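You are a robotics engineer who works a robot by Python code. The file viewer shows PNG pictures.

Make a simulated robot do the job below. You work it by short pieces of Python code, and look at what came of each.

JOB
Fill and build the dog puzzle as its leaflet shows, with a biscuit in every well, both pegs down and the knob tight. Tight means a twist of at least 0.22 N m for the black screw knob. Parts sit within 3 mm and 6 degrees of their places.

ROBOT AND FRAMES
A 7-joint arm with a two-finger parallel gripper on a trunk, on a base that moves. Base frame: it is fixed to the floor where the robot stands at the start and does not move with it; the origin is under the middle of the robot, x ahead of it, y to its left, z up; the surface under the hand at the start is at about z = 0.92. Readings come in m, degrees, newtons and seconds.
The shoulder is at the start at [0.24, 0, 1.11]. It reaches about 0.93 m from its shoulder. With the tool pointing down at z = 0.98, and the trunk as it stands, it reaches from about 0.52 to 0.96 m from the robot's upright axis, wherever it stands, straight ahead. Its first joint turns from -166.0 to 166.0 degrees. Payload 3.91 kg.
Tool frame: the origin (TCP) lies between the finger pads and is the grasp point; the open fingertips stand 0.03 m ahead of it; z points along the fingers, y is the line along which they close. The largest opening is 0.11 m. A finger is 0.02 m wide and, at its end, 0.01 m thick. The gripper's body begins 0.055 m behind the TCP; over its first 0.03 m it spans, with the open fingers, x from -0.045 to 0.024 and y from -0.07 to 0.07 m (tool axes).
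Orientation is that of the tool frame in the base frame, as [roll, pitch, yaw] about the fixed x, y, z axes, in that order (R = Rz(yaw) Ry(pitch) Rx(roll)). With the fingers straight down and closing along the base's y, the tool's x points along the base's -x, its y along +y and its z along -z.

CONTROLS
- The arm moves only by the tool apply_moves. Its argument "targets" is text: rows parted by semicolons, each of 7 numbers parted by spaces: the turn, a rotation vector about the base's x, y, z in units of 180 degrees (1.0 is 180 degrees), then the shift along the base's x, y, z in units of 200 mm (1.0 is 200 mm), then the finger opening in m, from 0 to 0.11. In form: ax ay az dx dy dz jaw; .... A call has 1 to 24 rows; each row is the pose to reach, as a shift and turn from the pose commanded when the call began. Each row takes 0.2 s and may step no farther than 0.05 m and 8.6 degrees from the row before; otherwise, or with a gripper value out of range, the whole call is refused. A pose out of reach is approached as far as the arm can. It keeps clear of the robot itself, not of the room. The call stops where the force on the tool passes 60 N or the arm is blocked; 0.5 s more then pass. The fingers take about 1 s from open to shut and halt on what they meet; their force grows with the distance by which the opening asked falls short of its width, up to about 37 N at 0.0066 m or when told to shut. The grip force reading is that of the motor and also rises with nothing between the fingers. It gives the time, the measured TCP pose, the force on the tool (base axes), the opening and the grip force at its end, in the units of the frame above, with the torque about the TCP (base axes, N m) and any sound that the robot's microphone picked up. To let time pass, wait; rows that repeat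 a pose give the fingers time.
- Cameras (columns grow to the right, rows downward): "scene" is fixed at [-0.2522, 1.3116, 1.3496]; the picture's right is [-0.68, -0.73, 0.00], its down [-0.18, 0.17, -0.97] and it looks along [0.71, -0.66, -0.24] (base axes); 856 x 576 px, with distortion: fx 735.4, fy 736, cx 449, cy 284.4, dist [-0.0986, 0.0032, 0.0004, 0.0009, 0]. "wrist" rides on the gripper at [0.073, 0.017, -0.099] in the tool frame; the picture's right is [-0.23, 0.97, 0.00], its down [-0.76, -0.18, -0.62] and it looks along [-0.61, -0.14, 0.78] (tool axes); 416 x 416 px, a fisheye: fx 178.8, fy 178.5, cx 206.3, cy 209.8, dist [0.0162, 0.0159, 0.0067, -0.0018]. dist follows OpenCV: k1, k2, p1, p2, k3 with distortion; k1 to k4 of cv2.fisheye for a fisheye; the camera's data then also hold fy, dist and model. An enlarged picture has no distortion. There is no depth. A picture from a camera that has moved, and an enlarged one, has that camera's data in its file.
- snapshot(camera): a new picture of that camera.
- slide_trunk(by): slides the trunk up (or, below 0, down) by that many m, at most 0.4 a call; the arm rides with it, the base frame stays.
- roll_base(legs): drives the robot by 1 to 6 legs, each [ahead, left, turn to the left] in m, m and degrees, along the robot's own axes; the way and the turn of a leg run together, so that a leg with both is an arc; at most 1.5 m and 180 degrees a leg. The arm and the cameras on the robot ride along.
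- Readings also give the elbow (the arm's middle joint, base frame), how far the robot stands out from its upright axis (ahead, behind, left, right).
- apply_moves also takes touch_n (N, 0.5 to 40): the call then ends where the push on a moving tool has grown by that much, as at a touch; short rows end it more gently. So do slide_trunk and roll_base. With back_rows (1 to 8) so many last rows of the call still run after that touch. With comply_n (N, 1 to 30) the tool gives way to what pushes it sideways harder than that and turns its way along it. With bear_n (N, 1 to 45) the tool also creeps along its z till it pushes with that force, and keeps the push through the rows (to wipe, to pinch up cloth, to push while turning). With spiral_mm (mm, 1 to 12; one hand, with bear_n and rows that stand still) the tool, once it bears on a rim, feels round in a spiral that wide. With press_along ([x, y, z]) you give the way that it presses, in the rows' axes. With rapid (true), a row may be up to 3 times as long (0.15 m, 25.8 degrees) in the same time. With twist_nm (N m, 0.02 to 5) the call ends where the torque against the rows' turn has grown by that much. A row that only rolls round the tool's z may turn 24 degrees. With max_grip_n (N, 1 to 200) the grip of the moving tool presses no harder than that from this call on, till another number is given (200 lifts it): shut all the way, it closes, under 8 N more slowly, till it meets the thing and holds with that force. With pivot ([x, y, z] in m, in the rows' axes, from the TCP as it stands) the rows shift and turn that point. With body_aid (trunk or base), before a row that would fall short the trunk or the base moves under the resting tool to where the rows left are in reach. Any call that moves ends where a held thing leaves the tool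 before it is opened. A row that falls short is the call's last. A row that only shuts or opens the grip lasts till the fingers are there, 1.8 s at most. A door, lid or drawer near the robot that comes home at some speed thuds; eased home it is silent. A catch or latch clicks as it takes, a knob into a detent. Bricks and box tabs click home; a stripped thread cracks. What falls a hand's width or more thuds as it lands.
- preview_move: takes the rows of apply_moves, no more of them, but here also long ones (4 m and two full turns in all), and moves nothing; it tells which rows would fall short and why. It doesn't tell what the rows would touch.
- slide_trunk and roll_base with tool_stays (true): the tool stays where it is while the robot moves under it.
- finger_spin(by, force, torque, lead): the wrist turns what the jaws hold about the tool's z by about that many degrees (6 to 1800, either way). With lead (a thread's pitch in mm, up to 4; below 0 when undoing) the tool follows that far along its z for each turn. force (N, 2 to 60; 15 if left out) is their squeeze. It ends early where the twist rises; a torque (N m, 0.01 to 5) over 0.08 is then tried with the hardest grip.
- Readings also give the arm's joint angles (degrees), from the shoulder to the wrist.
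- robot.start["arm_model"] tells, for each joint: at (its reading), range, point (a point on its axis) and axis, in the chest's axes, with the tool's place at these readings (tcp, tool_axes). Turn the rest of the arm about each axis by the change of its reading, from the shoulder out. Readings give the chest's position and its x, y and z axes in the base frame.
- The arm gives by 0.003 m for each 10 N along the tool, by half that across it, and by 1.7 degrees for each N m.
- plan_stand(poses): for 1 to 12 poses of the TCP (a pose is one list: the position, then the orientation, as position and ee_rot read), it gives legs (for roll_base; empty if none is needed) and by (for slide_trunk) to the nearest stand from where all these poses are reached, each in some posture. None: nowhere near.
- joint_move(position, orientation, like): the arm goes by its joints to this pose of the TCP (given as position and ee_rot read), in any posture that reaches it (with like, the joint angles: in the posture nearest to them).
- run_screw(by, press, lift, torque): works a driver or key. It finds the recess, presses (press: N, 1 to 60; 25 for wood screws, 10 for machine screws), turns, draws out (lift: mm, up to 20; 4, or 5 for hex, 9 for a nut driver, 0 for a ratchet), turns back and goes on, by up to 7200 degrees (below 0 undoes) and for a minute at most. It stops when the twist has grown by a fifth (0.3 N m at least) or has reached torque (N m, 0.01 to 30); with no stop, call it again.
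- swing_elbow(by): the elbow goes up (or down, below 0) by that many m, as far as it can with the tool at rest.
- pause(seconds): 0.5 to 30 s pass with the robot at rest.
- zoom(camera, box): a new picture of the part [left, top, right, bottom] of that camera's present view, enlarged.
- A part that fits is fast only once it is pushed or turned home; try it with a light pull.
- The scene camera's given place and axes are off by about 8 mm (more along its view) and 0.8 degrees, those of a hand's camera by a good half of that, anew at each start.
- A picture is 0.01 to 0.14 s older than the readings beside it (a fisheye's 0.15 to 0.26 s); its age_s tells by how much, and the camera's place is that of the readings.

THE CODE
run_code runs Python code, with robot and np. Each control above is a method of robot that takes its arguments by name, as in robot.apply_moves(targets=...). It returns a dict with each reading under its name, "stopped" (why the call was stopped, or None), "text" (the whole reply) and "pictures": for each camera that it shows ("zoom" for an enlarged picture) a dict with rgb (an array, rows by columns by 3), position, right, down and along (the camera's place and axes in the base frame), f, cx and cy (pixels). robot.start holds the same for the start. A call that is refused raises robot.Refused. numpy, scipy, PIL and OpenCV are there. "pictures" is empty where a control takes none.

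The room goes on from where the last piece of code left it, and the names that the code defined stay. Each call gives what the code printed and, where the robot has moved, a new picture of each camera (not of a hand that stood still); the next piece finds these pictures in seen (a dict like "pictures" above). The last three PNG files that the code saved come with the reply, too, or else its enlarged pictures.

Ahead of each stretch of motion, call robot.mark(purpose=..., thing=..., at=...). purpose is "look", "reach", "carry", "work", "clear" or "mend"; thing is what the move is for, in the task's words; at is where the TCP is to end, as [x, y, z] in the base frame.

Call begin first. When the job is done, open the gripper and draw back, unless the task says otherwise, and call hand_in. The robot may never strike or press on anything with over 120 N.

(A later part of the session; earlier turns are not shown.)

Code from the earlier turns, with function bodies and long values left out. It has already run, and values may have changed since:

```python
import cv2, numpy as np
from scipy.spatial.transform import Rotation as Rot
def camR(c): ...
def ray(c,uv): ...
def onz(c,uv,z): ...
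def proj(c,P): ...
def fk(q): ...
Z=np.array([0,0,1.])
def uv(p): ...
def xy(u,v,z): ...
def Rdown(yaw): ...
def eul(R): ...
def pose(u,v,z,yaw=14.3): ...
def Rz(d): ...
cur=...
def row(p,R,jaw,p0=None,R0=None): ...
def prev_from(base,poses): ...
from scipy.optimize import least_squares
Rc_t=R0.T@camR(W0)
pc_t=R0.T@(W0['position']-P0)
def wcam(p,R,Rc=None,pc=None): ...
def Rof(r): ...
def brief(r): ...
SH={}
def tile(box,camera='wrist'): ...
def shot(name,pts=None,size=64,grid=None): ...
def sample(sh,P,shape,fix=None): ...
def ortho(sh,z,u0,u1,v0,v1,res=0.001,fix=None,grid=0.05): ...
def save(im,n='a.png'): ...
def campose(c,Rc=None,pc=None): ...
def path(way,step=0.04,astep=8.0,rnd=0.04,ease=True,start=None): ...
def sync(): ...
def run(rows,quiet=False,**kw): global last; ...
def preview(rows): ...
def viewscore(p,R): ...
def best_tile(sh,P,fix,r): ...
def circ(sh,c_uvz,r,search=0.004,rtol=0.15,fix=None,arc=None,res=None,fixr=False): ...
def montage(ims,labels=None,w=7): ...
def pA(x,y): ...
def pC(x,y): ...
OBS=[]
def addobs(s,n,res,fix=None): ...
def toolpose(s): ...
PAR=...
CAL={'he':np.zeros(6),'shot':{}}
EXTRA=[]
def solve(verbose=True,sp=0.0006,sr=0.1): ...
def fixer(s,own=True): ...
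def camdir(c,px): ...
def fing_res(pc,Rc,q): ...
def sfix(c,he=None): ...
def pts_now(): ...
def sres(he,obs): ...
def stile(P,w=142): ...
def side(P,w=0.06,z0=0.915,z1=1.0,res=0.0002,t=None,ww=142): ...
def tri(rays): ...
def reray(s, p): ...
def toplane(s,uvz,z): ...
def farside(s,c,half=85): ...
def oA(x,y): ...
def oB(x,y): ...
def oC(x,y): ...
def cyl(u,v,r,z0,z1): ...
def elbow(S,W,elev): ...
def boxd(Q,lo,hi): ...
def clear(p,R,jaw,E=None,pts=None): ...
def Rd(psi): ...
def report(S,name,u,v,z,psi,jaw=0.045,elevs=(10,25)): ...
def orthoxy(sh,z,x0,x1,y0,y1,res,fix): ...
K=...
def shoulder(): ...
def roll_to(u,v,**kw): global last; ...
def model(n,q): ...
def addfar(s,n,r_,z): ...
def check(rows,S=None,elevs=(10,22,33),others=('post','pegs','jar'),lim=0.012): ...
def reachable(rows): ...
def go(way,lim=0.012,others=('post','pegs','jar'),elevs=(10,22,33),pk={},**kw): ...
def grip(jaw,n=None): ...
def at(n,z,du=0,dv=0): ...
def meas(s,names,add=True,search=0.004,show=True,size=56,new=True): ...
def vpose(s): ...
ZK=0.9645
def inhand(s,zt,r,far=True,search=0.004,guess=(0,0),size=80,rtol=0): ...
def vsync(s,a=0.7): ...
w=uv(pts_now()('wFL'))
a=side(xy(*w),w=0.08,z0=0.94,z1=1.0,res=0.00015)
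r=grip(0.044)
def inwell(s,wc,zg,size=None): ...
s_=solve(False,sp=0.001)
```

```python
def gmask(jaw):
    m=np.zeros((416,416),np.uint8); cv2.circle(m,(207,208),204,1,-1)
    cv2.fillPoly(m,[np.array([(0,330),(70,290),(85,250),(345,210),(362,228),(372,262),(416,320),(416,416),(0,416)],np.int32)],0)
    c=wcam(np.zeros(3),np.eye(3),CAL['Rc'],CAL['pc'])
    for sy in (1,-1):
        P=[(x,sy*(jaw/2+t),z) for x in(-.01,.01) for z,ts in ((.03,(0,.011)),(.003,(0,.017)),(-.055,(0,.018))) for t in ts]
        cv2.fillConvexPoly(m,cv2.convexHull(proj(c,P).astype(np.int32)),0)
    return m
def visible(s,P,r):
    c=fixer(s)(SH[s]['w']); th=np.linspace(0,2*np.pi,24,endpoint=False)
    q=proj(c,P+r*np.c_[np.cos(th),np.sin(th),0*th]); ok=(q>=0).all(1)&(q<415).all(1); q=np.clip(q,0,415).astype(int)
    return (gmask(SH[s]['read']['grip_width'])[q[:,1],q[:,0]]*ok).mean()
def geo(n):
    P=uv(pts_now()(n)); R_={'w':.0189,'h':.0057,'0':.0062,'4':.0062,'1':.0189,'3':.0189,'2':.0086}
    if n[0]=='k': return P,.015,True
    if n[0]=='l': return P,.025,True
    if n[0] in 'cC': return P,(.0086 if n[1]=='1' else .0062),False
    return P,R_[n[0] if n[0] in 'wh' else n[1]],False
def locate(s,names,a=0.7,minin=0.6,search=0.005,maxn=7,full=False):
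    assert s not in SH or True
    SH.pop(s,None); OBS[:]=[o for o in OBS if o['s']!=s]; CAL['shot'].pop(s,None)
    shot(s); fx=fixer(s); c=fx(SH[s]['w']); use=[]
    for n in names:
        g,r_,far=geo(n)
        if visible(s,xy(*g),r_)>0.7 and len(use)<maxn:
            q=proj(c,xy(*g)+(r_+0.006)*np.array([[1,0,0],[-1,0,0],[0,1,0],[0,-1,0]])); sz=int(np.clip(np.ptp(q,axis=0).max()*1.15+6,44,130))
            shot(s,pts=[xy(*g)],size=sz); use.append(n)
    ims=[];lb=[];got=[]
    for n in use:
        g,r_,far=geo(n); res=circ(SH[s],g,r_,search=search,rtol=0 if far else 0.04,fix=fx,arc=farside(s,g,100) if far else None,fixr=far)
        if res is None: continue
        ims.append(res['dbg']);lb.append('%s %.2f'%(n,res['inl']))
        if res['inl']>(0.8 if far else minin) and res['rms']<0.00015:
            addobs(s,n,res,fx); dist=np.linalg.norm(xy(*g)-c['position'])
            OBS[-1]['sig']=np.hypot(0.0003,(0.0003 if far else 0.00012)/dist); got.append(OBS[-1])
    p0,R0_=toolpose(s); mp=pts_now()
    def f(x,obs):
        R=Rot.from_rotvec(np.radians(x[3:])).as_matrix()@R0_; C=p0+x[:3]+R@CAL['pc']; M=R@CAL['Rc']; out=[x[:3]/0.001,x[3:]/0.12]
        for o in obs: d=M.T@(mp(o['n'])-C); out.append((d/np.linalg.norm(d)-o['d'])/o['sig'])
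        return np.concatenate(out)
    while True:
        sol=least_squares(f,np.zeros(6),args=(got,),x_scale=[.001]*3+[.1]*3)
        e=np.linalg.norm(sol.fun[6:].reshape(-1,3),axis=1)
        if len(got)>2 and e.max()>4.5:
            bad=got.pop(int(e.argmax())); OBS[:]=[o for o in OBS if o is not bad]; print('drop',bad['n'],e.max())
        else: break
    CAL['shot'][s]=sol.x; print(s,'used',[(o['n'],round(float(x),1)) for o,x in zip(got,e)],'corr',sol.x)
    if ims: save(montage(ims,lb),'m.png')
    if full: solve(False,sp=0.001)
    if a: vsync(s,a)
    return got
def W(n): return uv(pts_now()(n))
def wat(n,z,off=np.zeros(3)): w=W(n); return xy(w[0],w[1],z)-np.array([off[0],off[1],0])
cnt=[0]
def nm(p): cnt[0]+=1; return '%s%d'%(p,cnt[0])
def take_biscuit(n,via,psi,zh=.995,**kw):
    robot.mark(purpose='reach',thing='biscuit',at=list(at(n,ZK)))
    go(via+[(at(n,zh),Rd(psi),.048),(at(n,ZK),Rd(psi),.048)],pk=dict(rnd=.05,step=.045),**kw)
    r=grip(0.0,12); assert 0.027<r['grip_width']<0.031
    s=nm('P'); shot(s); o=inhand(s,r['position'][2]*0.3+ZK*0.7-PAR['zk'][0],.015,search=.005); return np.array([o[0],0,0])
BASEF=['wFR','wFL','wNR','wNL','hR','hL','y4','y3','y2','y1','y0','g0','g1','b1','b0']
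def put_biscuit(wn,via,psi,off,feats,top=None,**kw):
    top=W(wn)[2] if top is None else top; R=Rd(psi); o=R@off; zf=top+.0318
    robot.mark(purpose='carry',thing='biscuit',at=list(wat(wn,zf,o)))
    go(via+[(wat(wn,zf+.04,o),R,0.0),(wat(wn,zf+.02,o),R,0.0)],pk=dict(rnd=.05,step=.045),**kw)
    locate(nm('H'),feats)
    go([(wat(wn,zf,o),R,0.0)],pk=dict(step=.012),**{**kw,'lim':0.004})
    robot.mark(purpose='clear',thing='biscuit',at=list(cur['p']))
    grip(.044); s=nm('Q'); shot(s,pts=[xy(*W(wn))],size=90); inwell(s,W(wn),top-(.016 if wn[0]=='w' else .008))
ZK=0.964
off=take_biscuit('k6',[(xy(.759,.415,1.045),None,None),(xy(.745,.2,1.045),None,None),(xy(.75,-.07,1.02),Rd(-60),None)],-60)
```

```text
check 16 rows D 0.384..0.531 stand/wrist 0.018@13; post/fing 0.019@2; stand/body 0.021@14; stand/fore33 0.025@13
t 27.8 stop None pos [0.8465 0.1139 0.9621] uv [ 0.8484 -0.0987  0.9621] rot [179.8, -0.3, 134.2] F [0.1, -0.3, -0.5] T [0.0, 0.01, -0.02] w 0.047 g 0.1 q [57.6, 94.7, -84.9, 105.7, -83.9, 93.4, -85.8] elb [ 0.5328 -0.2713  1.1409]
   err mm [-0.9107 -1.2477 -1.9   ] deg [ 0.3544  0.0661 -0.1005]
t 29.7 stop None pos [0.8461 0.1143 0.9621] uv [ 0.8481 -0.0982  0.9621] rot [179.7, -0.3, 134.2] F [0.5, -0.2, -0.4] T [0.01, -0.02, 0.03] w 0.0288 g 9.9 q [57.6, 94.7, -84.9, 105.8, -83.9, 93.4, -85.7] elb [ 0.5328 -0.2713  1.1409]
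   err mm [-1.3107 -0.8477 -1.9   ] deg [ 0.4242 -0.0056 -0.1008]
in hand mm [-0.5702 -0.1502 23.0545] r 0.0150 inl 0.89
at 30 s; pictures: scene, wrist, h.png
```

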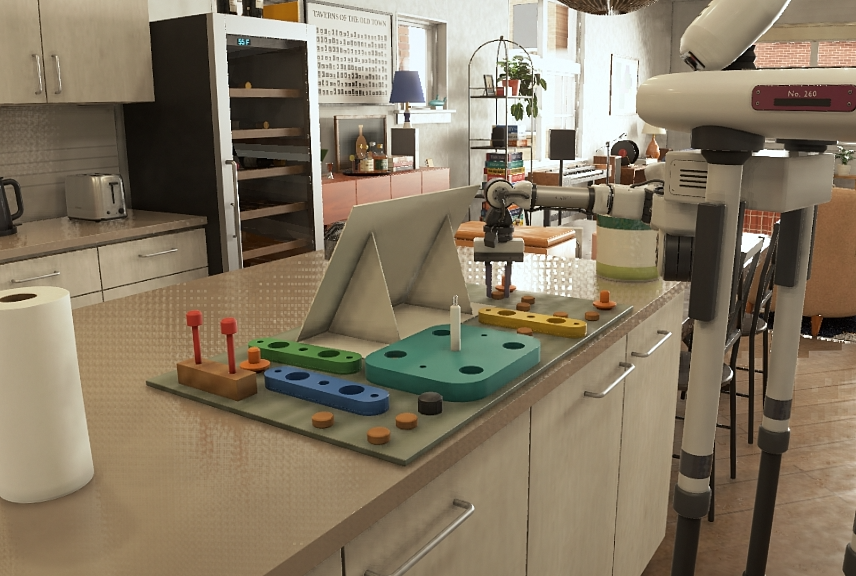

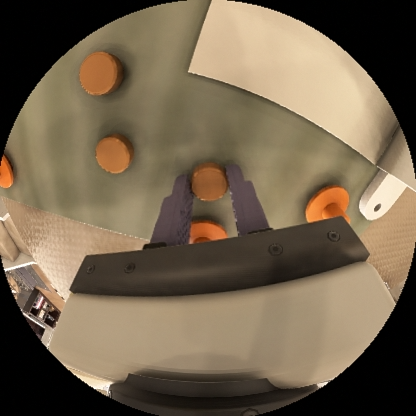

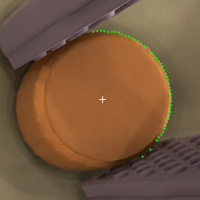

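```python
put_biscuit('wFR',[(at('k6',1.0),None,None),(xy(.755,-.06,1.03),None,None)],-60,off,BASEF,elevs=(3,12,25))
```

```text
check 12 rows D 0.390..0.495 stand/wrist 0.018@1; stand/body 0.018@0; stand/fore3 0.025@1; stand/fore12 0.025@1
t 32.6 stop None pos [0.6655 0.4557 1.0107] uv [0.7574 0.2772 1.0107] rot [179.8, -0.3, 134.2] F [1.1, -0.4, 0.6] T [-0.02, -0.02, -0.04] w 0.0287 g 9.3 q [15.2, 108.2, -84.9, 115.6, -71.5, 86.4, -33.6] elb [ 0.7007 -0.0795  1.2248]
   err mm [-0.9703 -1.3329 -0.5596] deg [ 0.3544  0.0661 -0.1005]
H2 used [('wNR', 0.4), ('hR', 0.2), ('y0', 0.4)] corr [-0.0001  0.0014 -0.0001 -0.0953 -0.0022 -0.0606]
vsync true-cmd mm [-0.8195 -0.002  -0.9783] deg [ 0.1173  0.0679 -0.1559]
check 2 rows D 0.441..0.442 stand/body 0.038@1; post/cam 0.040@1; stand/wrist 0.040@1; stand/fing 0.043@1
t 33.4 stop None pos [0.6649 0.4559 0.9892] uv [0.7569 0.2775 0.9892] rot [179.7, -0.3, 134.2] F [-0.1, 0.4, -0.3] T [-0.02, -0.02, 0.03] w 0.0287 g 9.7 q [15.2, 107.0, -86.9, 116.7, -73.5, 84.8, -33.0] elb [ 0.7034 -0.0822  1.2179]
   err mm [-1.5703 -1.1329 -2.0596] deg [ 0.4242 -0.0056 -0.1008]
t 34.1 stop None pos [0.6648 0.4559 0.9891] uv [0.7568 0.2776 0.9891] rot [179.7, -0.3, 134.2] F [-0.7, 0.0, -0.4] T [0.03, -0.02, -0.02] w 0.0439 g 0.1 q [15.2, 107.0, -86.9, 116.7, -73.5, 84.8, -33.0] elb [ 0.7034 -0.0822  1.2179]
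   err mm [-1.6703 -1.1329 -2.1596] deg [ 0.4242 -0.0056 -0.1008]
rim [0.7593 0.2768 0.9595] r 0.0189 inl 0.97 | biscuit at plane off mm [-0.8735 -1.3344] r 0.0147 inl 0.96 | by size z 0.9407 [-0.4204 -2.6338]
at 34 s; pictures: scene, wrist, m.png, w.png
```

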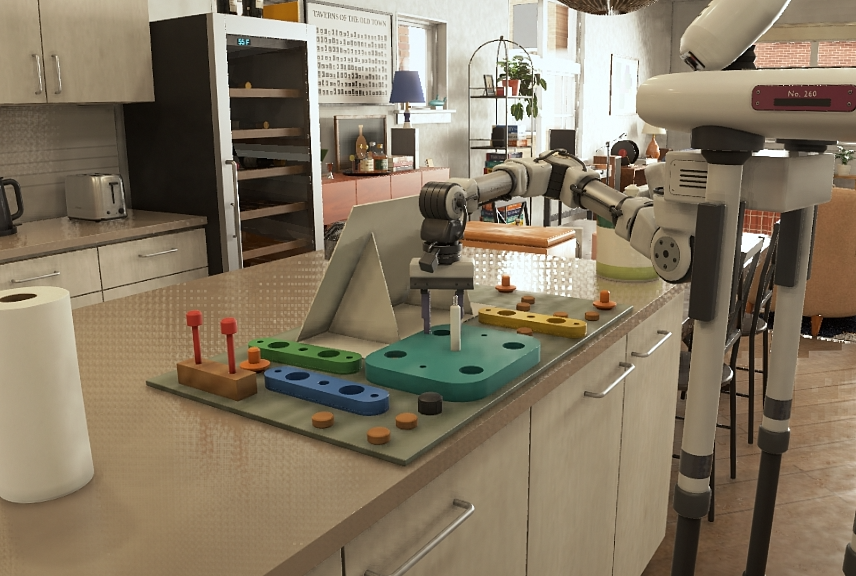

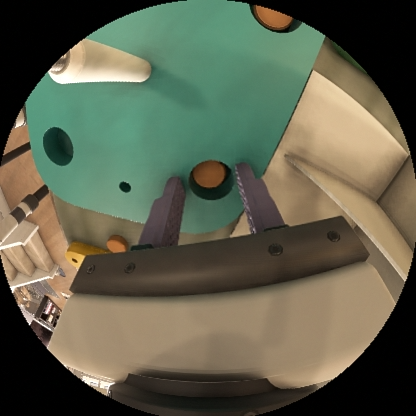

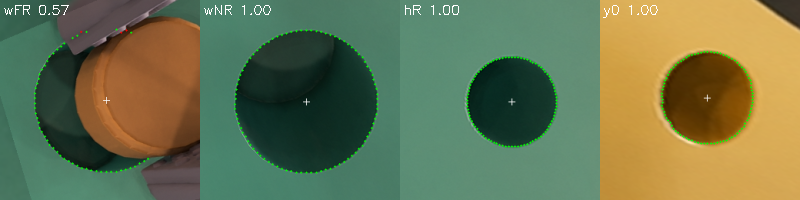

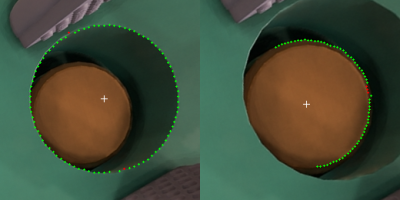

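```python
def put_biscuit(wn,via,psi,off,feats,top=None,**kw):
    top=W(wn)[2] if top is None else top; R=Rd(psi); o=R@off; zf=top+.0325
    robot.mark(purpose='carry',thing='biscuit',at=list(wat(wn,zf,o)))
    go(via+[(wat(wn,zf+.04,o),R,0.0),(wat(wn,zf+.02,o),R,0.0)],pk=dict(rnd=.05,step=.045),**kw)
    locate(nm('H'),feats,minin=0.55,a=0.85)
    go([(wat(wn,zf,o),R,0.0)],pk=dict(step=.012),**{**kw,'lim':0.004})
    robot.mark(purpose='clear',thing='biscuit',at=list(cur['p']))
    grip(.044); s=nm('Q'); shot(s,pts=[xy(*W(wn))],size=90); inwell(s,W(wn),top-(.016 if wn[0]=='w' else .008))
EL=(3,12,25)
off=take_biscuit('k5',[(xy(.757,.272,1.035),None,None),(xy(.755,-.04,1.03),None,None)],-60,zh=1.0,elevs=EL)
put_biscuit('wNL',[(at('k5',1.03),None,None),(xy(.63,.2,1.05),None,None)],-75,off,['wNL','hL','wFL','wFR','hR','wNR','g0','b0','b1'],elevs=(12,20,30))
```

```text
check 12 rows D 0.390..0.443 stand/body 0.038@1; stand/wrist 0.044@0; stand/fing 0.046@0; stand/fore3 0.051@0
t 37.5 stop None pos [0.7695 0.0991 0.9656] uv [ 0.7701 -0.094   0.9656] rot [179.9, 0.1, 134.2] F [-1.0, 0.1, 0.2] T [-0.05, 0.03, -0.01] w 0.0517 g 0.0 q [68.2, 94.3, -82.7, 121.1, -82.6, 93.9, -80.9] elb [ 0.4658 -0.2934  1.1393]
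   err mm [ 1.4587 -0.8433  1.6   ] deg [-0.0019 -0.1414 -0.0999]
t 39.7 stop None pos [0.7696 0.0991 0.9656] uv [ 0.7702 -0.0941  0.9656] rot [179.9, 0.1, 134.2] F [-0.5, 0.1, -0.6] T [0.01, 0.01, 0.01] w 0.0289 g 10.2 q [68.2, 94.3, -82.7, 121.1, -82.6, 93.9, -80.9] elb [ 0.4658 -0.2934  1.1393]
   err mm [ 1.5587 -0.8433  1.6   ] deg [-0.0019 -0.1414 -0.0999]
in hand mm [ 0.6617 -0.1027 24.1062] r 0.0150 inl 0.89
check 15 rows D 0.315..0.442 post/fing 0.027@11; post/body 0.037@12; stand/fore12 0.045@12; stand/wrist 0.053@0
t 43.1 stop None pos [0.4929 0.5552 1.013 ] uv [0.6148 0.4163 1.013 ] rot [179.8, 0.0, 119.6] F [-0.2, 0.1, 0.4] T [-0.02, 0.0, -0.03] w 0.0289 g 10.5 q [-11.5, 105.7, -82.7, 116.5, -73.0, 89.4, 9.4] elb [0.7324 0.0756 1.2115]
   err mm [-0.0813 -1.686   1.0404] deg [ 0.0983 -0.1742  0.3   ]
H5 used [('wNL', 0.9), ('hL', 0.5), ('wFL', 1.1), ('g0', 0.3)] corr [-0.0009  0.0013  0.0039  0.0409 -0.1127 -0.0323]
vsync true-cmd mm [-0.6115  0.6792  4.9219] deg [ 0.0685 -0.2776  0.1941]
check 4 rows D 0.436..0.440 post/body 0.035@3; stand/fore12 0.047@3; post/flange 0.065@3; stand/fore20 0.066@0
t 44.2 stop None pos [0.493  0.5556 0.99  ] uv [0.615  0.4166 0.99  ] rot [-180.0, 0.0, 119.2] F [0.3, -0.3, 0.5] T [-0.02, 0.0, -0.01] w 0.0289 g 11.0 q [-11.5, 104.2, -85.3, 117.6, -75.3, 87.6, 10.1] elb [0.7381 0.0758 1.2023]
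   err mm [ 0.0187 -1.286  -1.9596] deg [-0.   0.  -0.1]
t 45.0 stop None pos [0.4936 0.5547 0.9894] uv [0.6153 0.4156 0.9894] rot [179.9, -0.1, 119.2] F [2.7, 1.7, 2.7] T [-0.02, 0.0, 0.03] w 0.0436 g 0.1 q [-11.5, 104.2, -85.3, 117.5, -75.3, 87.6, 10.0] elb [0.7335 0.0747 1.2   ]
   err mm [ 0.6187 -2.186  -2.5596] deg [ 0.1361 -0.0384 -0.1001]
rim [0.6146 0.4168 0.9595] r 0.0190 inl 0.99 | biscuit at plane off mm [ 0.9925 -2.4166] r 0.0147 inl 0.85 | by size z 0.9408 [ 1.0644 -3.7604]
at 45 s; pictures: scene, wrist, h.png, m.png, w.png
```

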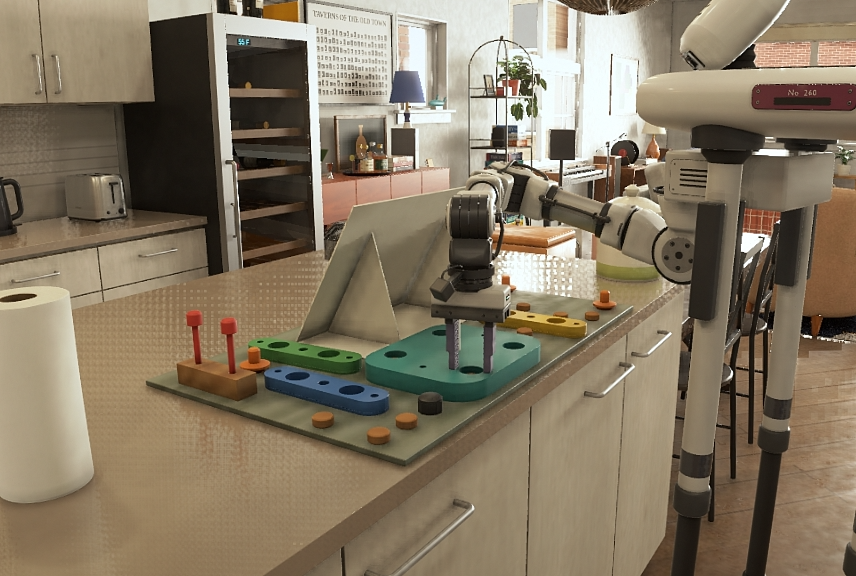

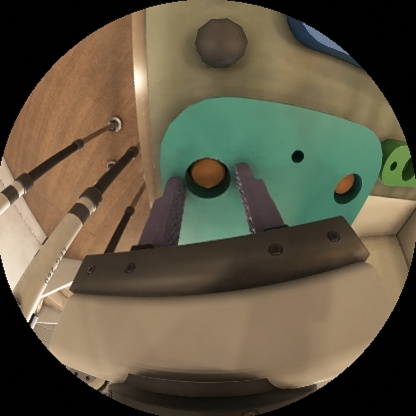

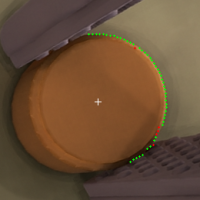

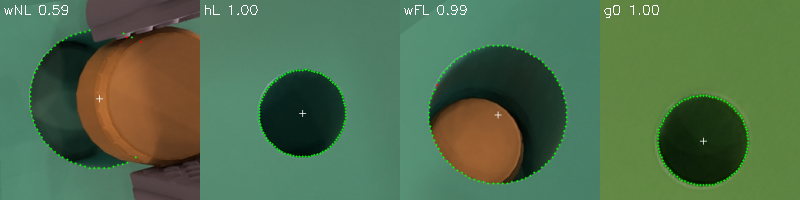

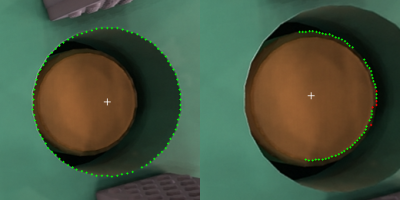

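```python
print([k for k in SH])
got=locate('Q6b',['wNL','hL','wFL','g0','b0','b1'],a=0)
def bis(s,wn,z,r=.015):
    fx=fixer(s); wc=W(wn)
    rim=circ(SH[s],wc,.0189,search=0.004,rtol=0.04,fix=fx)
    g=np.r_[rim['c'][:2],z]
    res=circ(SH[s],g,r,search=0.005,rtol=0.0,fix=fx,arc=farside(s,g,70),fixr=True)
    return (res['c']-rim['c'])[:2]*1000,res
ims=[]
for z_ in (.9415,.9435,.9455):
    for s,wn in [('F3','wFL'),('Q6b','wFL'),('H5','wFL'),('Q6b','wNL')]:
        d,res=bis(s,wn,z_); print(z_,s,wn,d,'%.2f'%res['inl']); ims.append(res['dbg'])
save(montage(ims,w=4))
```

```text
['A', 'B', 'C', 'D', 'E', 'E2', 'F', 'F2', 'F3', 'P1', 'H2', 'Q3', 'P4', 'H5', 'Q6']
Q6b used [('wNL', 0.2), ('hL', 0.7), ('wFL', 0.4), ('g0', 0.3)] corr [ 0.      0.0016 -0.0004 -0.0029 -0.0339 -0.0159]
0.9415 F3 wFL [ 0.7918 -1.1186] 0.81
0.9415 Q6b wFL [ 5.1537 -4.5757] 0.40
0.9415 H5 wFL [ 5.7101 -1.419 ] 0.38
0.9415 Q6b wNL [ 1.07  -3.261] 0.81
0.9435 F3 wFL [-0.0963  0.2529] 0.87
0.9435 Q6b wFL [ 6.3974 -0.2971] 0.91
0.9435 H5 wFL [5.318  0.0676] 0.87
0.9435 Q6b wNL [ 0.9883 -1.9497] 0.77
0.9455 F3 wFL [0.2226 1.4657] 0.79
0.9455 Q6b wFL [4.0155 0.6668] 0.83
0.9455 H5 wFL [3.3633 1.0212] 0.85
0.9455 Q6b wNL [-0.1362 -0.4466] 0.68
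at 45 s; pictures: m.png, a.png
```

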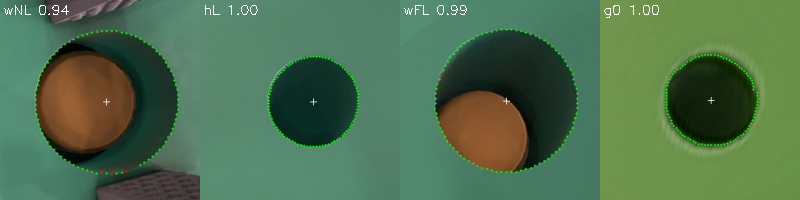

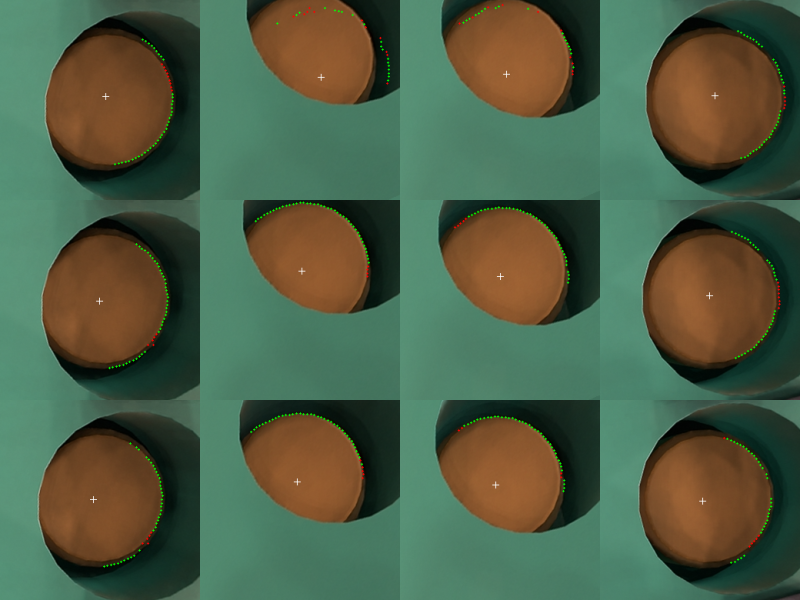

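```python
OBS[:]=[o for o in OBS if o['s'] not in ('H5','H2')]
import inspect
LOOSE={'E':4,'F':3}
def solve(verbose=True,sp=0.001,sr=0.12):
    names=sorted(set(o['s'] for o in OBS)); keys=list(PAR)
    tp={s:toolpose(s) for s in names}
    x0=np.r_[CAL['he'],np.concatenate([CAL['shot'].get(s,np.zeros(6)) for s in names]),np.concatenate([PAR[k] for k in keys])]
    def unpack(x):
        he=x[:6]; sc={s:x[6+6*i:12+6*i] for i,s in enumerate(names)}; j=6+6*len(names); q={}
        for k in keys: q[k]=x[j:j+len(PAR[k])]; j+=len(PAR[k])
        return he,sc,q
    un=sorted(set(o['n'] for o in OBS)); si=np.array([names.index(o['s']) for o in OBS]); ni=np.array([un.index(o['n']) for o in OBS])
    D=np.array([o['d'] for o in OBS]); SG=np.array([o.get('sig',.0004) for o in OBS])[:,None]
    TP=np.array([tp[s][0] for s in names]);TR=np.array([tp[s][1] for s in names]); LS=np.array([[LOOSE.get(s,1)] for s in names])
    n6=6+6*len(names)
    def f(x):
        he,sc,q=unpack(x); X=x[6:n6].reshape(-1,6)
        Rc=Rot.from_rotvec(np.radians(he[3:])).as_matrix()@Rc_t; pc=pc_t+he[:3]
        R=Rot.from_rotvec(np.radians(X[:,3:])).as_matrix()@TR; C=TP+X[:,:3]+R@pc; M=R@Rc
        P=np.array([model(n,q) for n in un]); d=np.einsum('nji,nj->ni',M[si],P[ni]-C[si]); d/=np.linalg.norm(d,axis=1,keepdims=True)
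        return np.concatenate([he[:3]/0.004,he[3:]/0.5,(X[:,:3]/sp/LS).ravel(),(X[:,3:]/sr).ravel(),((d-D)/SG).ravel(),(x[n6:]-x0[n6:])/10.]+[fn(pc,Rc,q) for fn in EXTRA])
    s=least_squares(f,x0,x_scale='jac',loss='soft_l1',f_scale=2.0)
    he,sc,q=unpack(s.x); CAL['he']=he;CAL['shot'].update(sc)
    for k in keys: PAR[k]=list(q[k])
    CAL['Rc']=Rot.from_rotvec(np.radians(he[3:])).as_matrix()@Rc_t; CAL['pc']=pc_t+he[:3]
    for n in K: K[n]=tuple(PAR[n])
    print('BA cost %.1f n %d he'%(s.cost*2,len(s.fun)),he,'base',q['base'],'zb',q['zb'],'zbar',q['zbar'])
    if verbose:
        sd=np.sqrt(np.diag(np.linalg.pinv(s.jac.T@s.jac))); hs,_,qs=unpack(sd); print('sd he',hs)
        for k in keys:
            if k[0] not in 'kl': print(k,q[k],'+-',qs[k])
    return s
_=solve()
vsync('Q6b',0.3)
def go(way,lim=0.012,others=('post','pegs','jar'),elevs=(5,14,25),pk={},settle=0,**kw):
    rows=path(way,**pk)
    assert check(rows,lim=lim,others=others,elevs=elevs),'too close'
    assert reachable(rows),'out of reach'
    rows=rows+[rows[-1]]*settle
    r=run(rows,**kw); assert not r['stopped'] or 'touch_n' in kw or 'twist_nm' in kw,'stopped'
    return r
def inwell(s,wc,zg):
    fx=fixer(s); rim=circ(SH[s],wc,.0189,search=0.005,rtol=0.04,fix=fx)
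    g=np.r_[rim['c'][:2],zg]
    res=circ(SH[s],g,.0149,search=0.005,rtol=0.0,fix=fx,arc=farside(s,g,100),fixr=True)
    print('rim',rim['c'],'r %.4f inl %.2f'%(rim['r'],rim['inl']),'| biscuit off centre mm',(res['c']-rim['c'])[:2]*1000,'inl %.2f'%res['inl'])
    save(montage([rim['dbg'],res['dbg']]),'w.png')
def put_biscuit(wn,via,psi,off,feats,**kw):
    top=W(wn)[2]; R=Rd(psi); o=R@off; zf=top+.0322
    robot.mark(purpose='carry',thing='biscuit',at=list(wat(wn,zf,o)))
    go(via+[(wat(wn,zf+.04,o),R,0.0),(wat(wn,zf+.02,o),R,0.0)],pk=dict(rnd=.05,step=.045),settle=2,**kw)
    locate(nm('H'),feats,minin=0.55,a=0.8)
    go([(wat(wn,zf,o),R,0.0)],pk=dict(step=.012),settle=1,**{**kw,'lim':0.004})
    robot.mark(purpose='clear',thing='biscuit',at=list(cur['p']))
    grip(.044); s=nm('Q'); shot(s,pts=[xy(*W(wn))],size=90); inwell(s,W(wn),top-(.0115 if wn[0]=='w' else .0055))
off=take_biscuit('k4',[(xy(.615,.415,1.05),None,None),(xy(.63,.22,1.05),None,None),(at('k4',1.02),Rd(-60),None)],-60,zh=.99,elevs=(8,14,25))
put_biscuit('wNR',[(at('k4',1.03),None,None)],-70,off,['wNR','hR','wFR','wNL','hL','wFL','y1','y2','y3'],elevs=(8,14,25))
```

```text
BA cost 34.5 n 371 he [-0.0049 -0.0027  0.0011  0.229   0.316   0.0411] base [ 0.687   0.3473 -0.1648] zb [0.9598] zbar [0.9515]
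sd he [0.0006 0.0003 0.0011 0.0613 0.0732 0.1094]
base [ 0.687   0.3473 -0.1648] +- [0.0005 0.0007 0.1115]
zb [0.9598] +- [0.001]
ab [0.072 0.07 ] +- [0.0002 0.0001]
d [0.0961] +- [0.0002]
e [0.0541] +- [0.0001]
yel [ 0.681   0.0743 -0.0085] +- [0.0006 0.0006 0.1196]
blu [ 0.7871  0.5619 -0.2265] +- [0.0008 0.001  0.1538]
grn [0.9249 0.4594 5.0348] +- [0.0007 0.0009 0.1391]
zbar [0.9515] +- [0.001]
cov [ 1.0455  0.0349 88.861 ] +- [0.0008 0.0008 0.1278]
zc [0.9414] +- [0.0011]
fing [0.0097 0.0559] +- [0.0002 0.0005]
zk [0.9408] +- [0.001]
zl [0.9416] +- [0.0011]
vsync true-cmd mm [ 1.1928 -0.9279 -1.8023] deg [ 0.0567 -0.0352 -0.1425]
check 15 rows D 0.322..0.440 post/fing 0.021@2; post/body 0.038@0; stand/fore8 0.047@1; stand/wrist 0.048@13
t 48.6 stop None pos [0.7405 0.1509 0.9634] uv [ 0.7548 -0.0367  0.9634] rot [-180.0, 0.1, 134.4] F [-0.7, -0.9, 0.8] T [0.02, -0.02, 0.01] w 0.0499 g 0.2 q [63.9, 92.9, -82.1, 127.3, -83.0, 94.6, -70.6] elb [ 0.4937 -0.2852  1.1356]
   err mm [ 3.8283 -1.538  -0.6   ] deg [-0.0715 -0.0699  0.1   ]
t 50.4 stop None pos [0.7405 0.1509 0.9635] uv [ 0.7548 -0.0367  0.9635] rot [-180.0, 0.1, 134.4] F [-0.3, -0.3, 0.3] T [0.04, -0.02, -0.02] w 0.0288 g 10.3 q [63.9, 92.9, -82.1, 127.3, -83.0, 94.6, -70.6] elb [ 0.4937 -0.2852  1.1356]
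   err mm [ 3.8283 -1.538  -0.5   ] deg [-0.0715 -0.0699  0.1   ]
in hand mm [ 3.2196 -0.1941 23.0054] r 0.0150 inl 0.83
check 11 rows D 0.322..0.387 post/body 0.030@10; stand/wrist 0.048@0; stand/body 0.052@1; stand/fore8 0.055@0
t 53.1 stop None pos [0.5281 0.4169 1.008 ] uv [0.6147 0.2735 1.008 ] rot [-179.8, 0.2, 124.3] F [0.1, 0.2, 0.3] T [0.0, 0.02, 0.02] w 0.0287 g 9.2 q [14.5, 107.1, -76.8, 136.9, -68.8, 86.3, -0.7] elb [ 0.703  -0.0767  1.2223]
   err mm [-0.8642 -1.1228 -4.018 ] deg [-0.2779  0.0525 -0.0003]
H8 used [('wNR', 0.4), ('hR', 0.9), ('wFR', 0.5)] corr [-0.0004  0.0007 -0.0007  0.0322  0.0002  0.0273]
vsync true-cmd mm [-1.7518 -0.5991 -3.8737] deg [-0.1927  0.1709  0.0112]
check 2 rows D 0.327..0.329 post/body 0.026@1; post/fing 0.062@1; post/flange 0.068@1; post/cam 0.068@1
t 53.9 stop None pos [0.5287 0.4177 0.9933] uv [0.6155 0.2742 0.9933] rot [-180.0, 0.1, 124.4] F [0.0, 0.7, -0.4] T [-0.04, -0.05, -0.03] w 0.0287 g 9.3 q [14.1, 106.4, -79.3, 137.4, -71.1, 85.1, -0.4] elb [ 0.705  -0.0748  1.2174]
   err mm [-0.2642 -0.3228  1.282 ] deg [-0.0826 -0.0564  0.1   ]
t 54.7 stop None pos [0.5286 0.4174 0.9933] uv [0.6153 0.2739 0.9933] rot [179.6, 0.0, 124.3] F [-0.3, -0.7, -0.8] T [0.0, -0.01, -0.03] w 0.044 g 0.1 q [14.3, 106.4, -79.2, 137.8, -71.5, 84.9, -0.2] elb [ 0.7056 -0.0746  1.2181]
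   err mm [-0.3642 -0.6228  1.282 ] deg [ 0.2254 -0.3304 -0.    ]
rim [0.6149 0.2763 0.9598] r 0.0190 inl 1.00 | biscuit off centre mm [-0.7192 -0.0252] inl 0.79
at 55 s; pictures: scene, wrist, h.png, m.png, w.png
```

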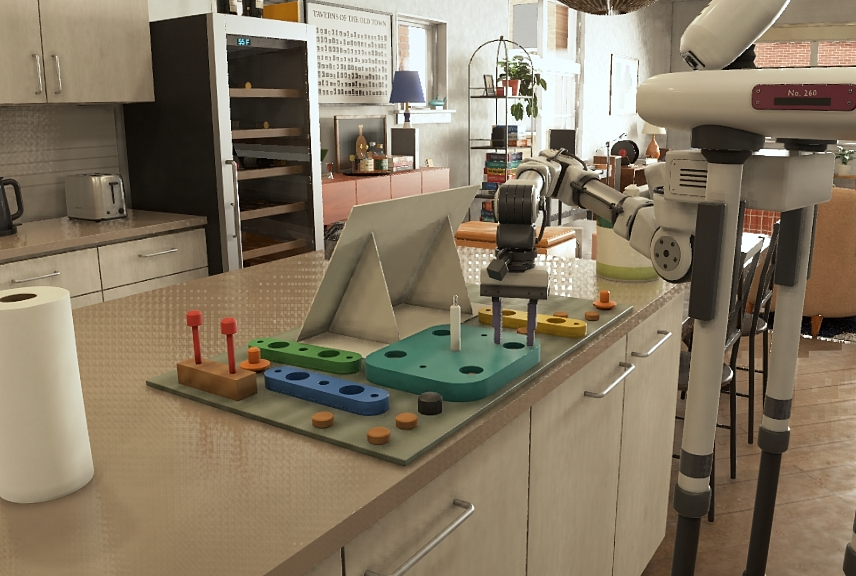

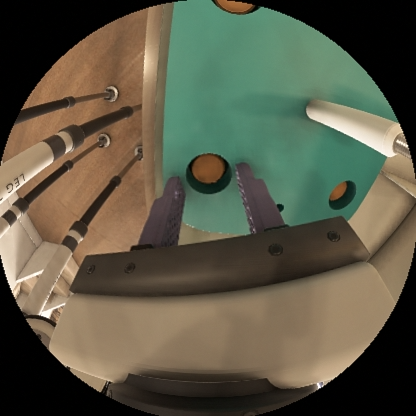

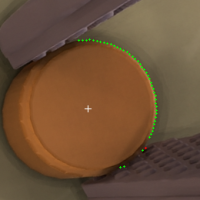

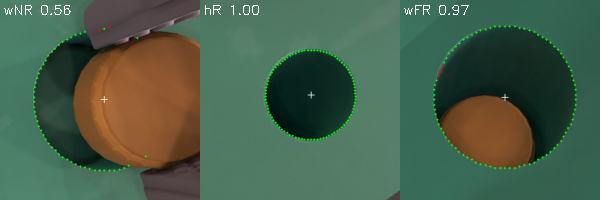

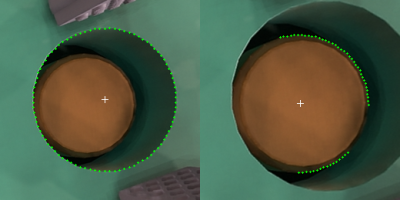

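```python
save(np.hstack([side(at('l1',1),w=0.07,z0=.92,z1=.975,res=0.0001,ww=100),side(at('l4',1),w=0.07,z0=.92,z1=.975,res=0.0001,ww=100)]),'a.png')
save(side(at('l2',1),w=0.07,z0=.92,z1=.975,res=0.0001,ww=100),'b.png')
```

```text
at 55 s; pictures: a.png, b.png
```

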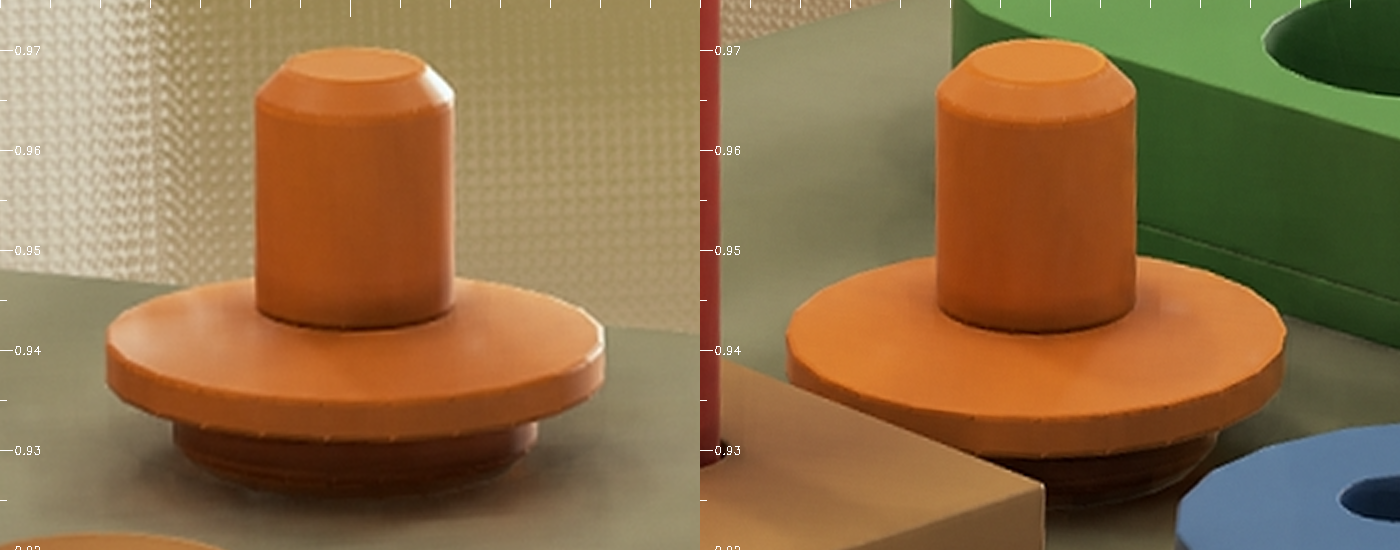

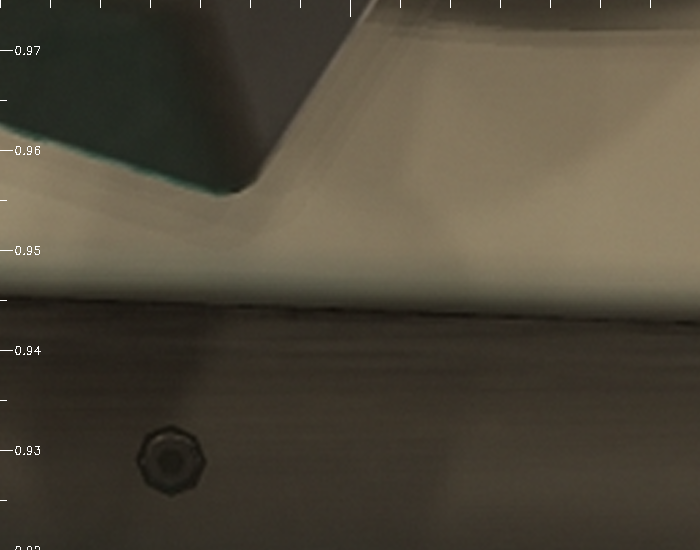

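```python
ZL=0.980
def take_lid(n,via,psi,feats,**kw):
    robot.mark(purpose='reach',thing='lid',at=list(at(n,ZL)))
    go(via+[(at(n,1.045),Rd(psi),.045),(at(n,1.018),Rd(psi),.045)],pk=dict(rnd=.05,step=.045),settle=2,**kw)
    s=nm('L'); locate(s,[n]+feats,a=0.8)
    go([(at(n,ZL),Rd(psi),.04)],pk=dict(step=.02),settle=1,**kw)
    r=grip(0.0,20); assert 0.016<r['grip_width']<0.022
    s=nm('P'); shot(s,pts=[cur['p']-.03*Z],size=120); save(SH[s]['tiles'][0]['rgb'],'a.png'); return s
sl=take_lid('l3',[(xy(.615,.272,1.05),None,None),(xy(.74,-.13,1.07),Rd(-80),None),(xy(.86,-.175,1.07),None,None),(xy(.96,-.15,1.06),Rd(-90),None)],-90,['c2','c1','l2'])
```

```text
check 19 rows D 0.321..0.621 post/body 0.033@0; stand/body 0.035@18; stand/cam 0.035@12; stand/flange 0.048@18
t 59.0 stop None pos [0.9615 0.1576 1.0188] uv [ 0.9706 -0.0848  1.0188] rot [-179.9, -0.1, 104.5] F [-0.1, 0.9, 0.8] T [0.05, -0.02, 0.07] w 0.044 g 0.0 q [38.0, 102.4, -88.7, 75.7, -78.1, 94.2, -66.2] elb [ 0.6278 -0.1968  1.1885]
   err mm [2.0528 1.7187 0.8   ] deg [0.072  0.1217 0.2001]
L10 used [('l3', 0.2), ('c2', 0.4), ('c1', 0.5)] corr [ 0.0006 -0.0002 -0.0004  0.0043  0.0029 -0.0775]
vsync true-cmd mm [2.813  0.8585 0.9106] deg [0.0921 0.1444 0.1223]
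check 2 rows D 0.604..0.608 stand/flange 0.035@1; stand/body 0.035@0; stand/cam 0.038@1; stand/fore25 0.044@1
t 60.3 stop None pos [0.9579 0.1543 0.9785] uv [ 0.9663 -0.0871  0.9785] rot [180.0, -0.1, 104.0] F [-0.5, -0.1, -0.5] T [0.02, -0.01, 0.01] w 0.0406 g 0.0 q [39.2, 99.7, -90.8, 78.6, -80.2, 91.1, -64.7] elb [ 0.6244 -0.2047  1.1724]
   err mm [-1.5472 -1.5813 -1.5   ] deg [ 0.097   0.0244 -0.3   ]
t 61.7 stop None pos [0.9584 0.1539 0.9786] uv [ 0.9667 -0.0876  0.9786] rot [180.0, -0.1, 104.0] F [0.2, -1.0, 0.7] T [0.03, -0.01, 0.0] w 0.0188 g 18.4 q [39.2, 99.7, -90.8, 78.4, -80.3, 91.1, -64.8] elb [ 0.6279 -0.2073  1.1677]
   err mm [-1.0472 -1.9813 -1.4   ] deg [ 0.097   0.0244 -0.3   ]
at 62 s; pictures: scene, wrist, m.png, a.png
```

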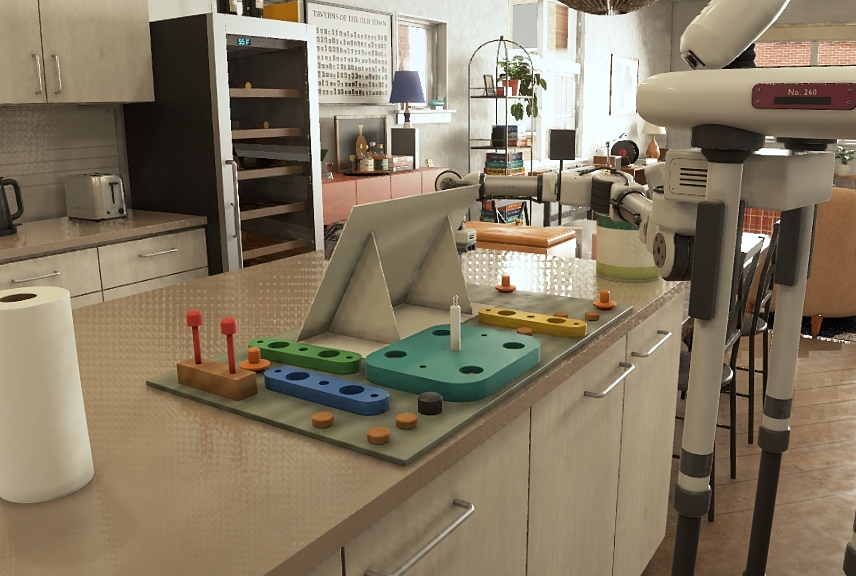

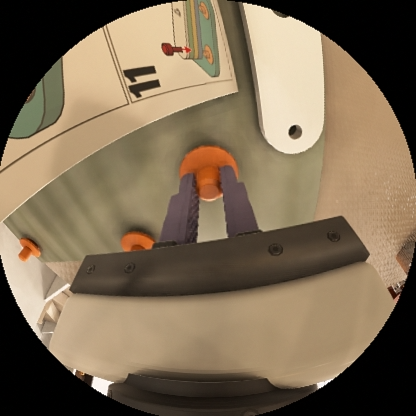

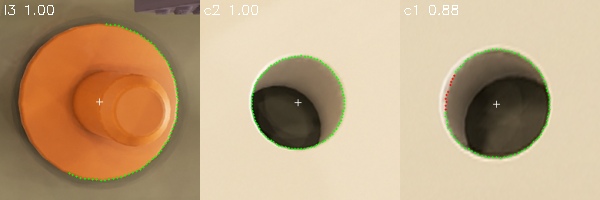

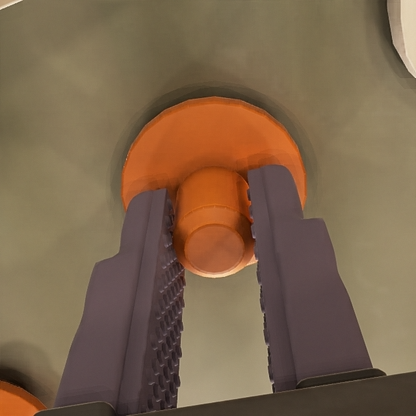

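```python
def lid_inhand(s,zt=None):
    p,R=vpose(s); fx=fixer(s)
    zt=p[2]-(PAR['zl'][0]-.004) if zt is None else zt
    g=uv(p+R@np.array([0,0,zt])); shot(s,pts=[xy(*g)],size=90); a=farside(s,g,70)
    res=circ(SH[s],g,.0249,search=.004,rtol=0,fix=fx,arc=(a[0]+180,a[1]+180),fixr=True); o=R.T@(xy(*res['c'])-p)
    g2=uv(p+R@np.array([o[0],0,zt-.031])); shot(s,pts=[xy(*g2)],size=60)
    res2=circ(SH[s],g2,.0072,search=.0015,rtol=0.1,fix=fx); o2=R.T@(xy(*res2['c'])-p)
    print('lid in hand mm disc',o*1000,'%.2f'%res['inl'],'knob top',o2*1000,'r %.4f %.2f'%(res2['r'],res2['inl'])); save(montage([res['dbg'],res2['dbg']]),'h.png'); return o
locate('P11b',['c2','c1','l2'],a=0.3)
ol=lid_inhand('P11b')
def lidpose(wn,psi,ol,h): R=Rd(psi); return xy(W(wn)[0],W(wn)[1],W(wn)[2]+h)-R@ol
robot.mark(purpose='carry',thing='lid',at=list(lidpose('wNL',-90,ol,0)))
go([(at('l3',1.05),None,None),(xy(.95,-.155,1.06),None,None),(xy(.85,-.175,1.07),None,None),(xy(.72,-.1,1.07),None,None),(xy(.615,.25,1.07),None,None),(lidpose('wNL',-90,ol,.06),None,None),(lidpose('wNL',-90,ol,.013),Rd(-90),0.0)],pk=dict(rnd=.05,step=.047),settle=2,elevs=(8,14,25))
locate(nm('H'),['hL','wFL','g0','b0','wFR','b1'],a=0)
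s=list(SH)[-1]; print('true-cmd',uv(vpose(s)[0]-cur['p'])*1000); ol2=lid_inhand(s,ol[2])
```

```text
P11b used [('c2', 0.1)] corr [-0.0002  0.0003 -0.0002  0.0016  0.0043  0.0077]
vsync true-cmd mm [-1.158 -0.914 -0.865] deg [ 0.1381  0.0528 -0.2885]
lid in hand mm disc [ 1.2311 -0.0993 41.5472] 0.98 knob top [ 0.3814 -0.0541 10.5422] r 0.0070 0.71
check 22 rows D 0.320..0.617 post/body 0.024@21; stand/cam 0.031@5; post/fing 0.032@18; stand/body 0.035@0
t 66.7 stop None pos [0.4938 0.5516 1.0152] uv [0.6147 0.4125 1.0152] rot [179.8, -0.1, 104.0] F [-0.3, 0.5, -0.6] T [0.0, -0.05, -0.03] w 0.0188 g 17.9 q [-10.7, 106.6, -82.8, 117.1, -72.2, 88.6, 24.5] elb [0.7342 0.0706 1.2175]
   err mm [ 0.4497 -3.7168  0.8347] deg [ 0.1459 -0.1695 -0.3002]
H12 used [('hL', 0.2), ('wFL', 0.2)] corr [-0.0008  0.0006 -0.0002  0.005   0.0049  0.032 ]
true-cmd [-0.3541 -2.5791  0.3033]
lid in hand mm disc [ 1.2297 -0.0083 41.5494] 1.00 knob top [ 0.3836 -0.2264 10.5452] r 0.0071 0.68
at 67 s; pictures: scene, wrist, m.png, h.png
```

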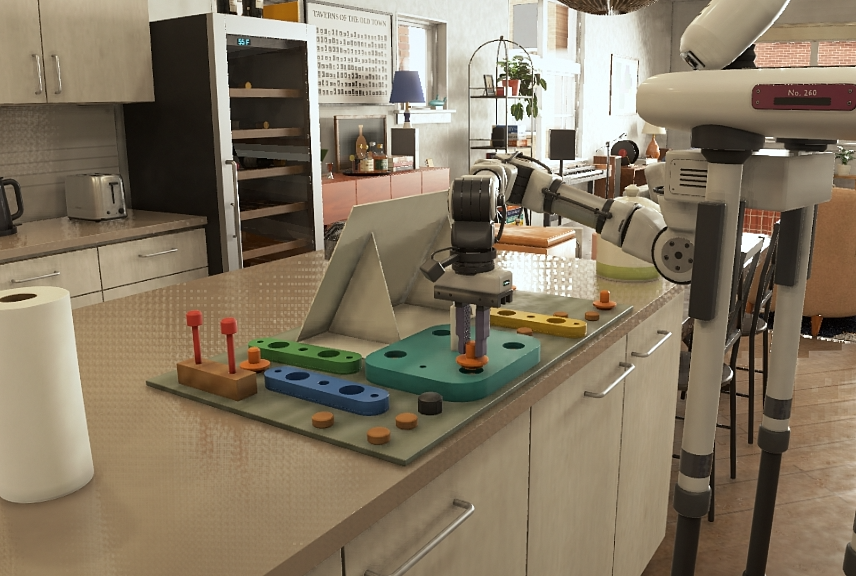

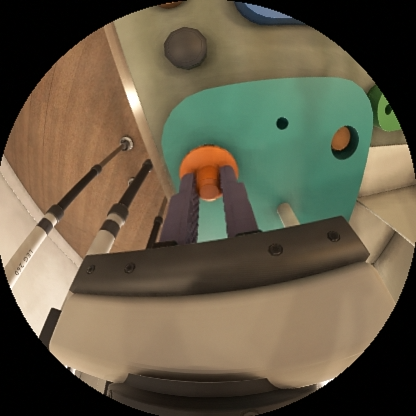

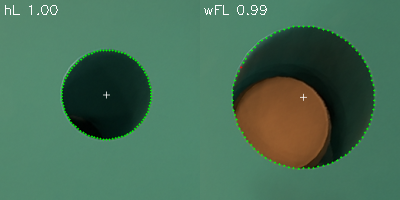

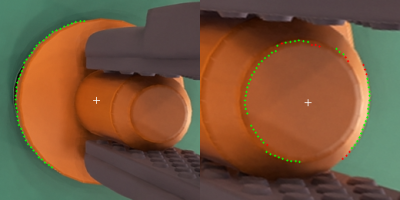

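```python
vsync(s,1.0)
ol=np.array([0.001,0,ol[2]])
go([(lidpose('wNL',-90,ol,.009),Rd(-90),0.0)],pk=dict(step=.01),settle=2,elevs=(14,))
s=nm('H'); locate(s,['hL','wFL','g0','b0','wFR','b1'],a=0); print('true-cmd',uv(vpose(s)[0]-cur['p'])*1000)
save(side(xy(*W('wNL')),w=0.07,z0=.945,z1=1.0,res=0.0001,ww=100),'a.png')
```

```text
vsync true-cmd mm [-0.3541 -2.5791  0.3033] deg [ 0.1034 -0.1135 -0.2883]
check 1 rows D 0.438..0.438 post/body 0.022@0; stand/fore14 0.048@0; post/fing 0.063@0; post/flange 0.073@0
t 67.4 stop None pos [0.4938 0.5549 1.0104] uv [0.6156 0.4157 1.0104] rot [179.7, -0.1, 104.6] F [0.2, -0.7, -1.0] T [0.01, -0.01, -0.01] w 0.0188 g 17.9 q [-11.3, 106.3, -83.5, 116.6, -72.7, 88.3, 24.0] elb [0.7322 0.0756 1.2115]
   err mm [ 0.603  -0.6162  0.0347] deg [ 0.1717 -0.2656  0.2997]
H13 used [('hL', 0.1), ('wFL', 0.1)] corr [-0.0002  0.0008 -0.0005  0.0058  0.0221  0.0147]
true-cmd [ 0.1703  0.7937 -0.2866]
at 67 s; pictures: scene, wrist, m.png, a.png
```

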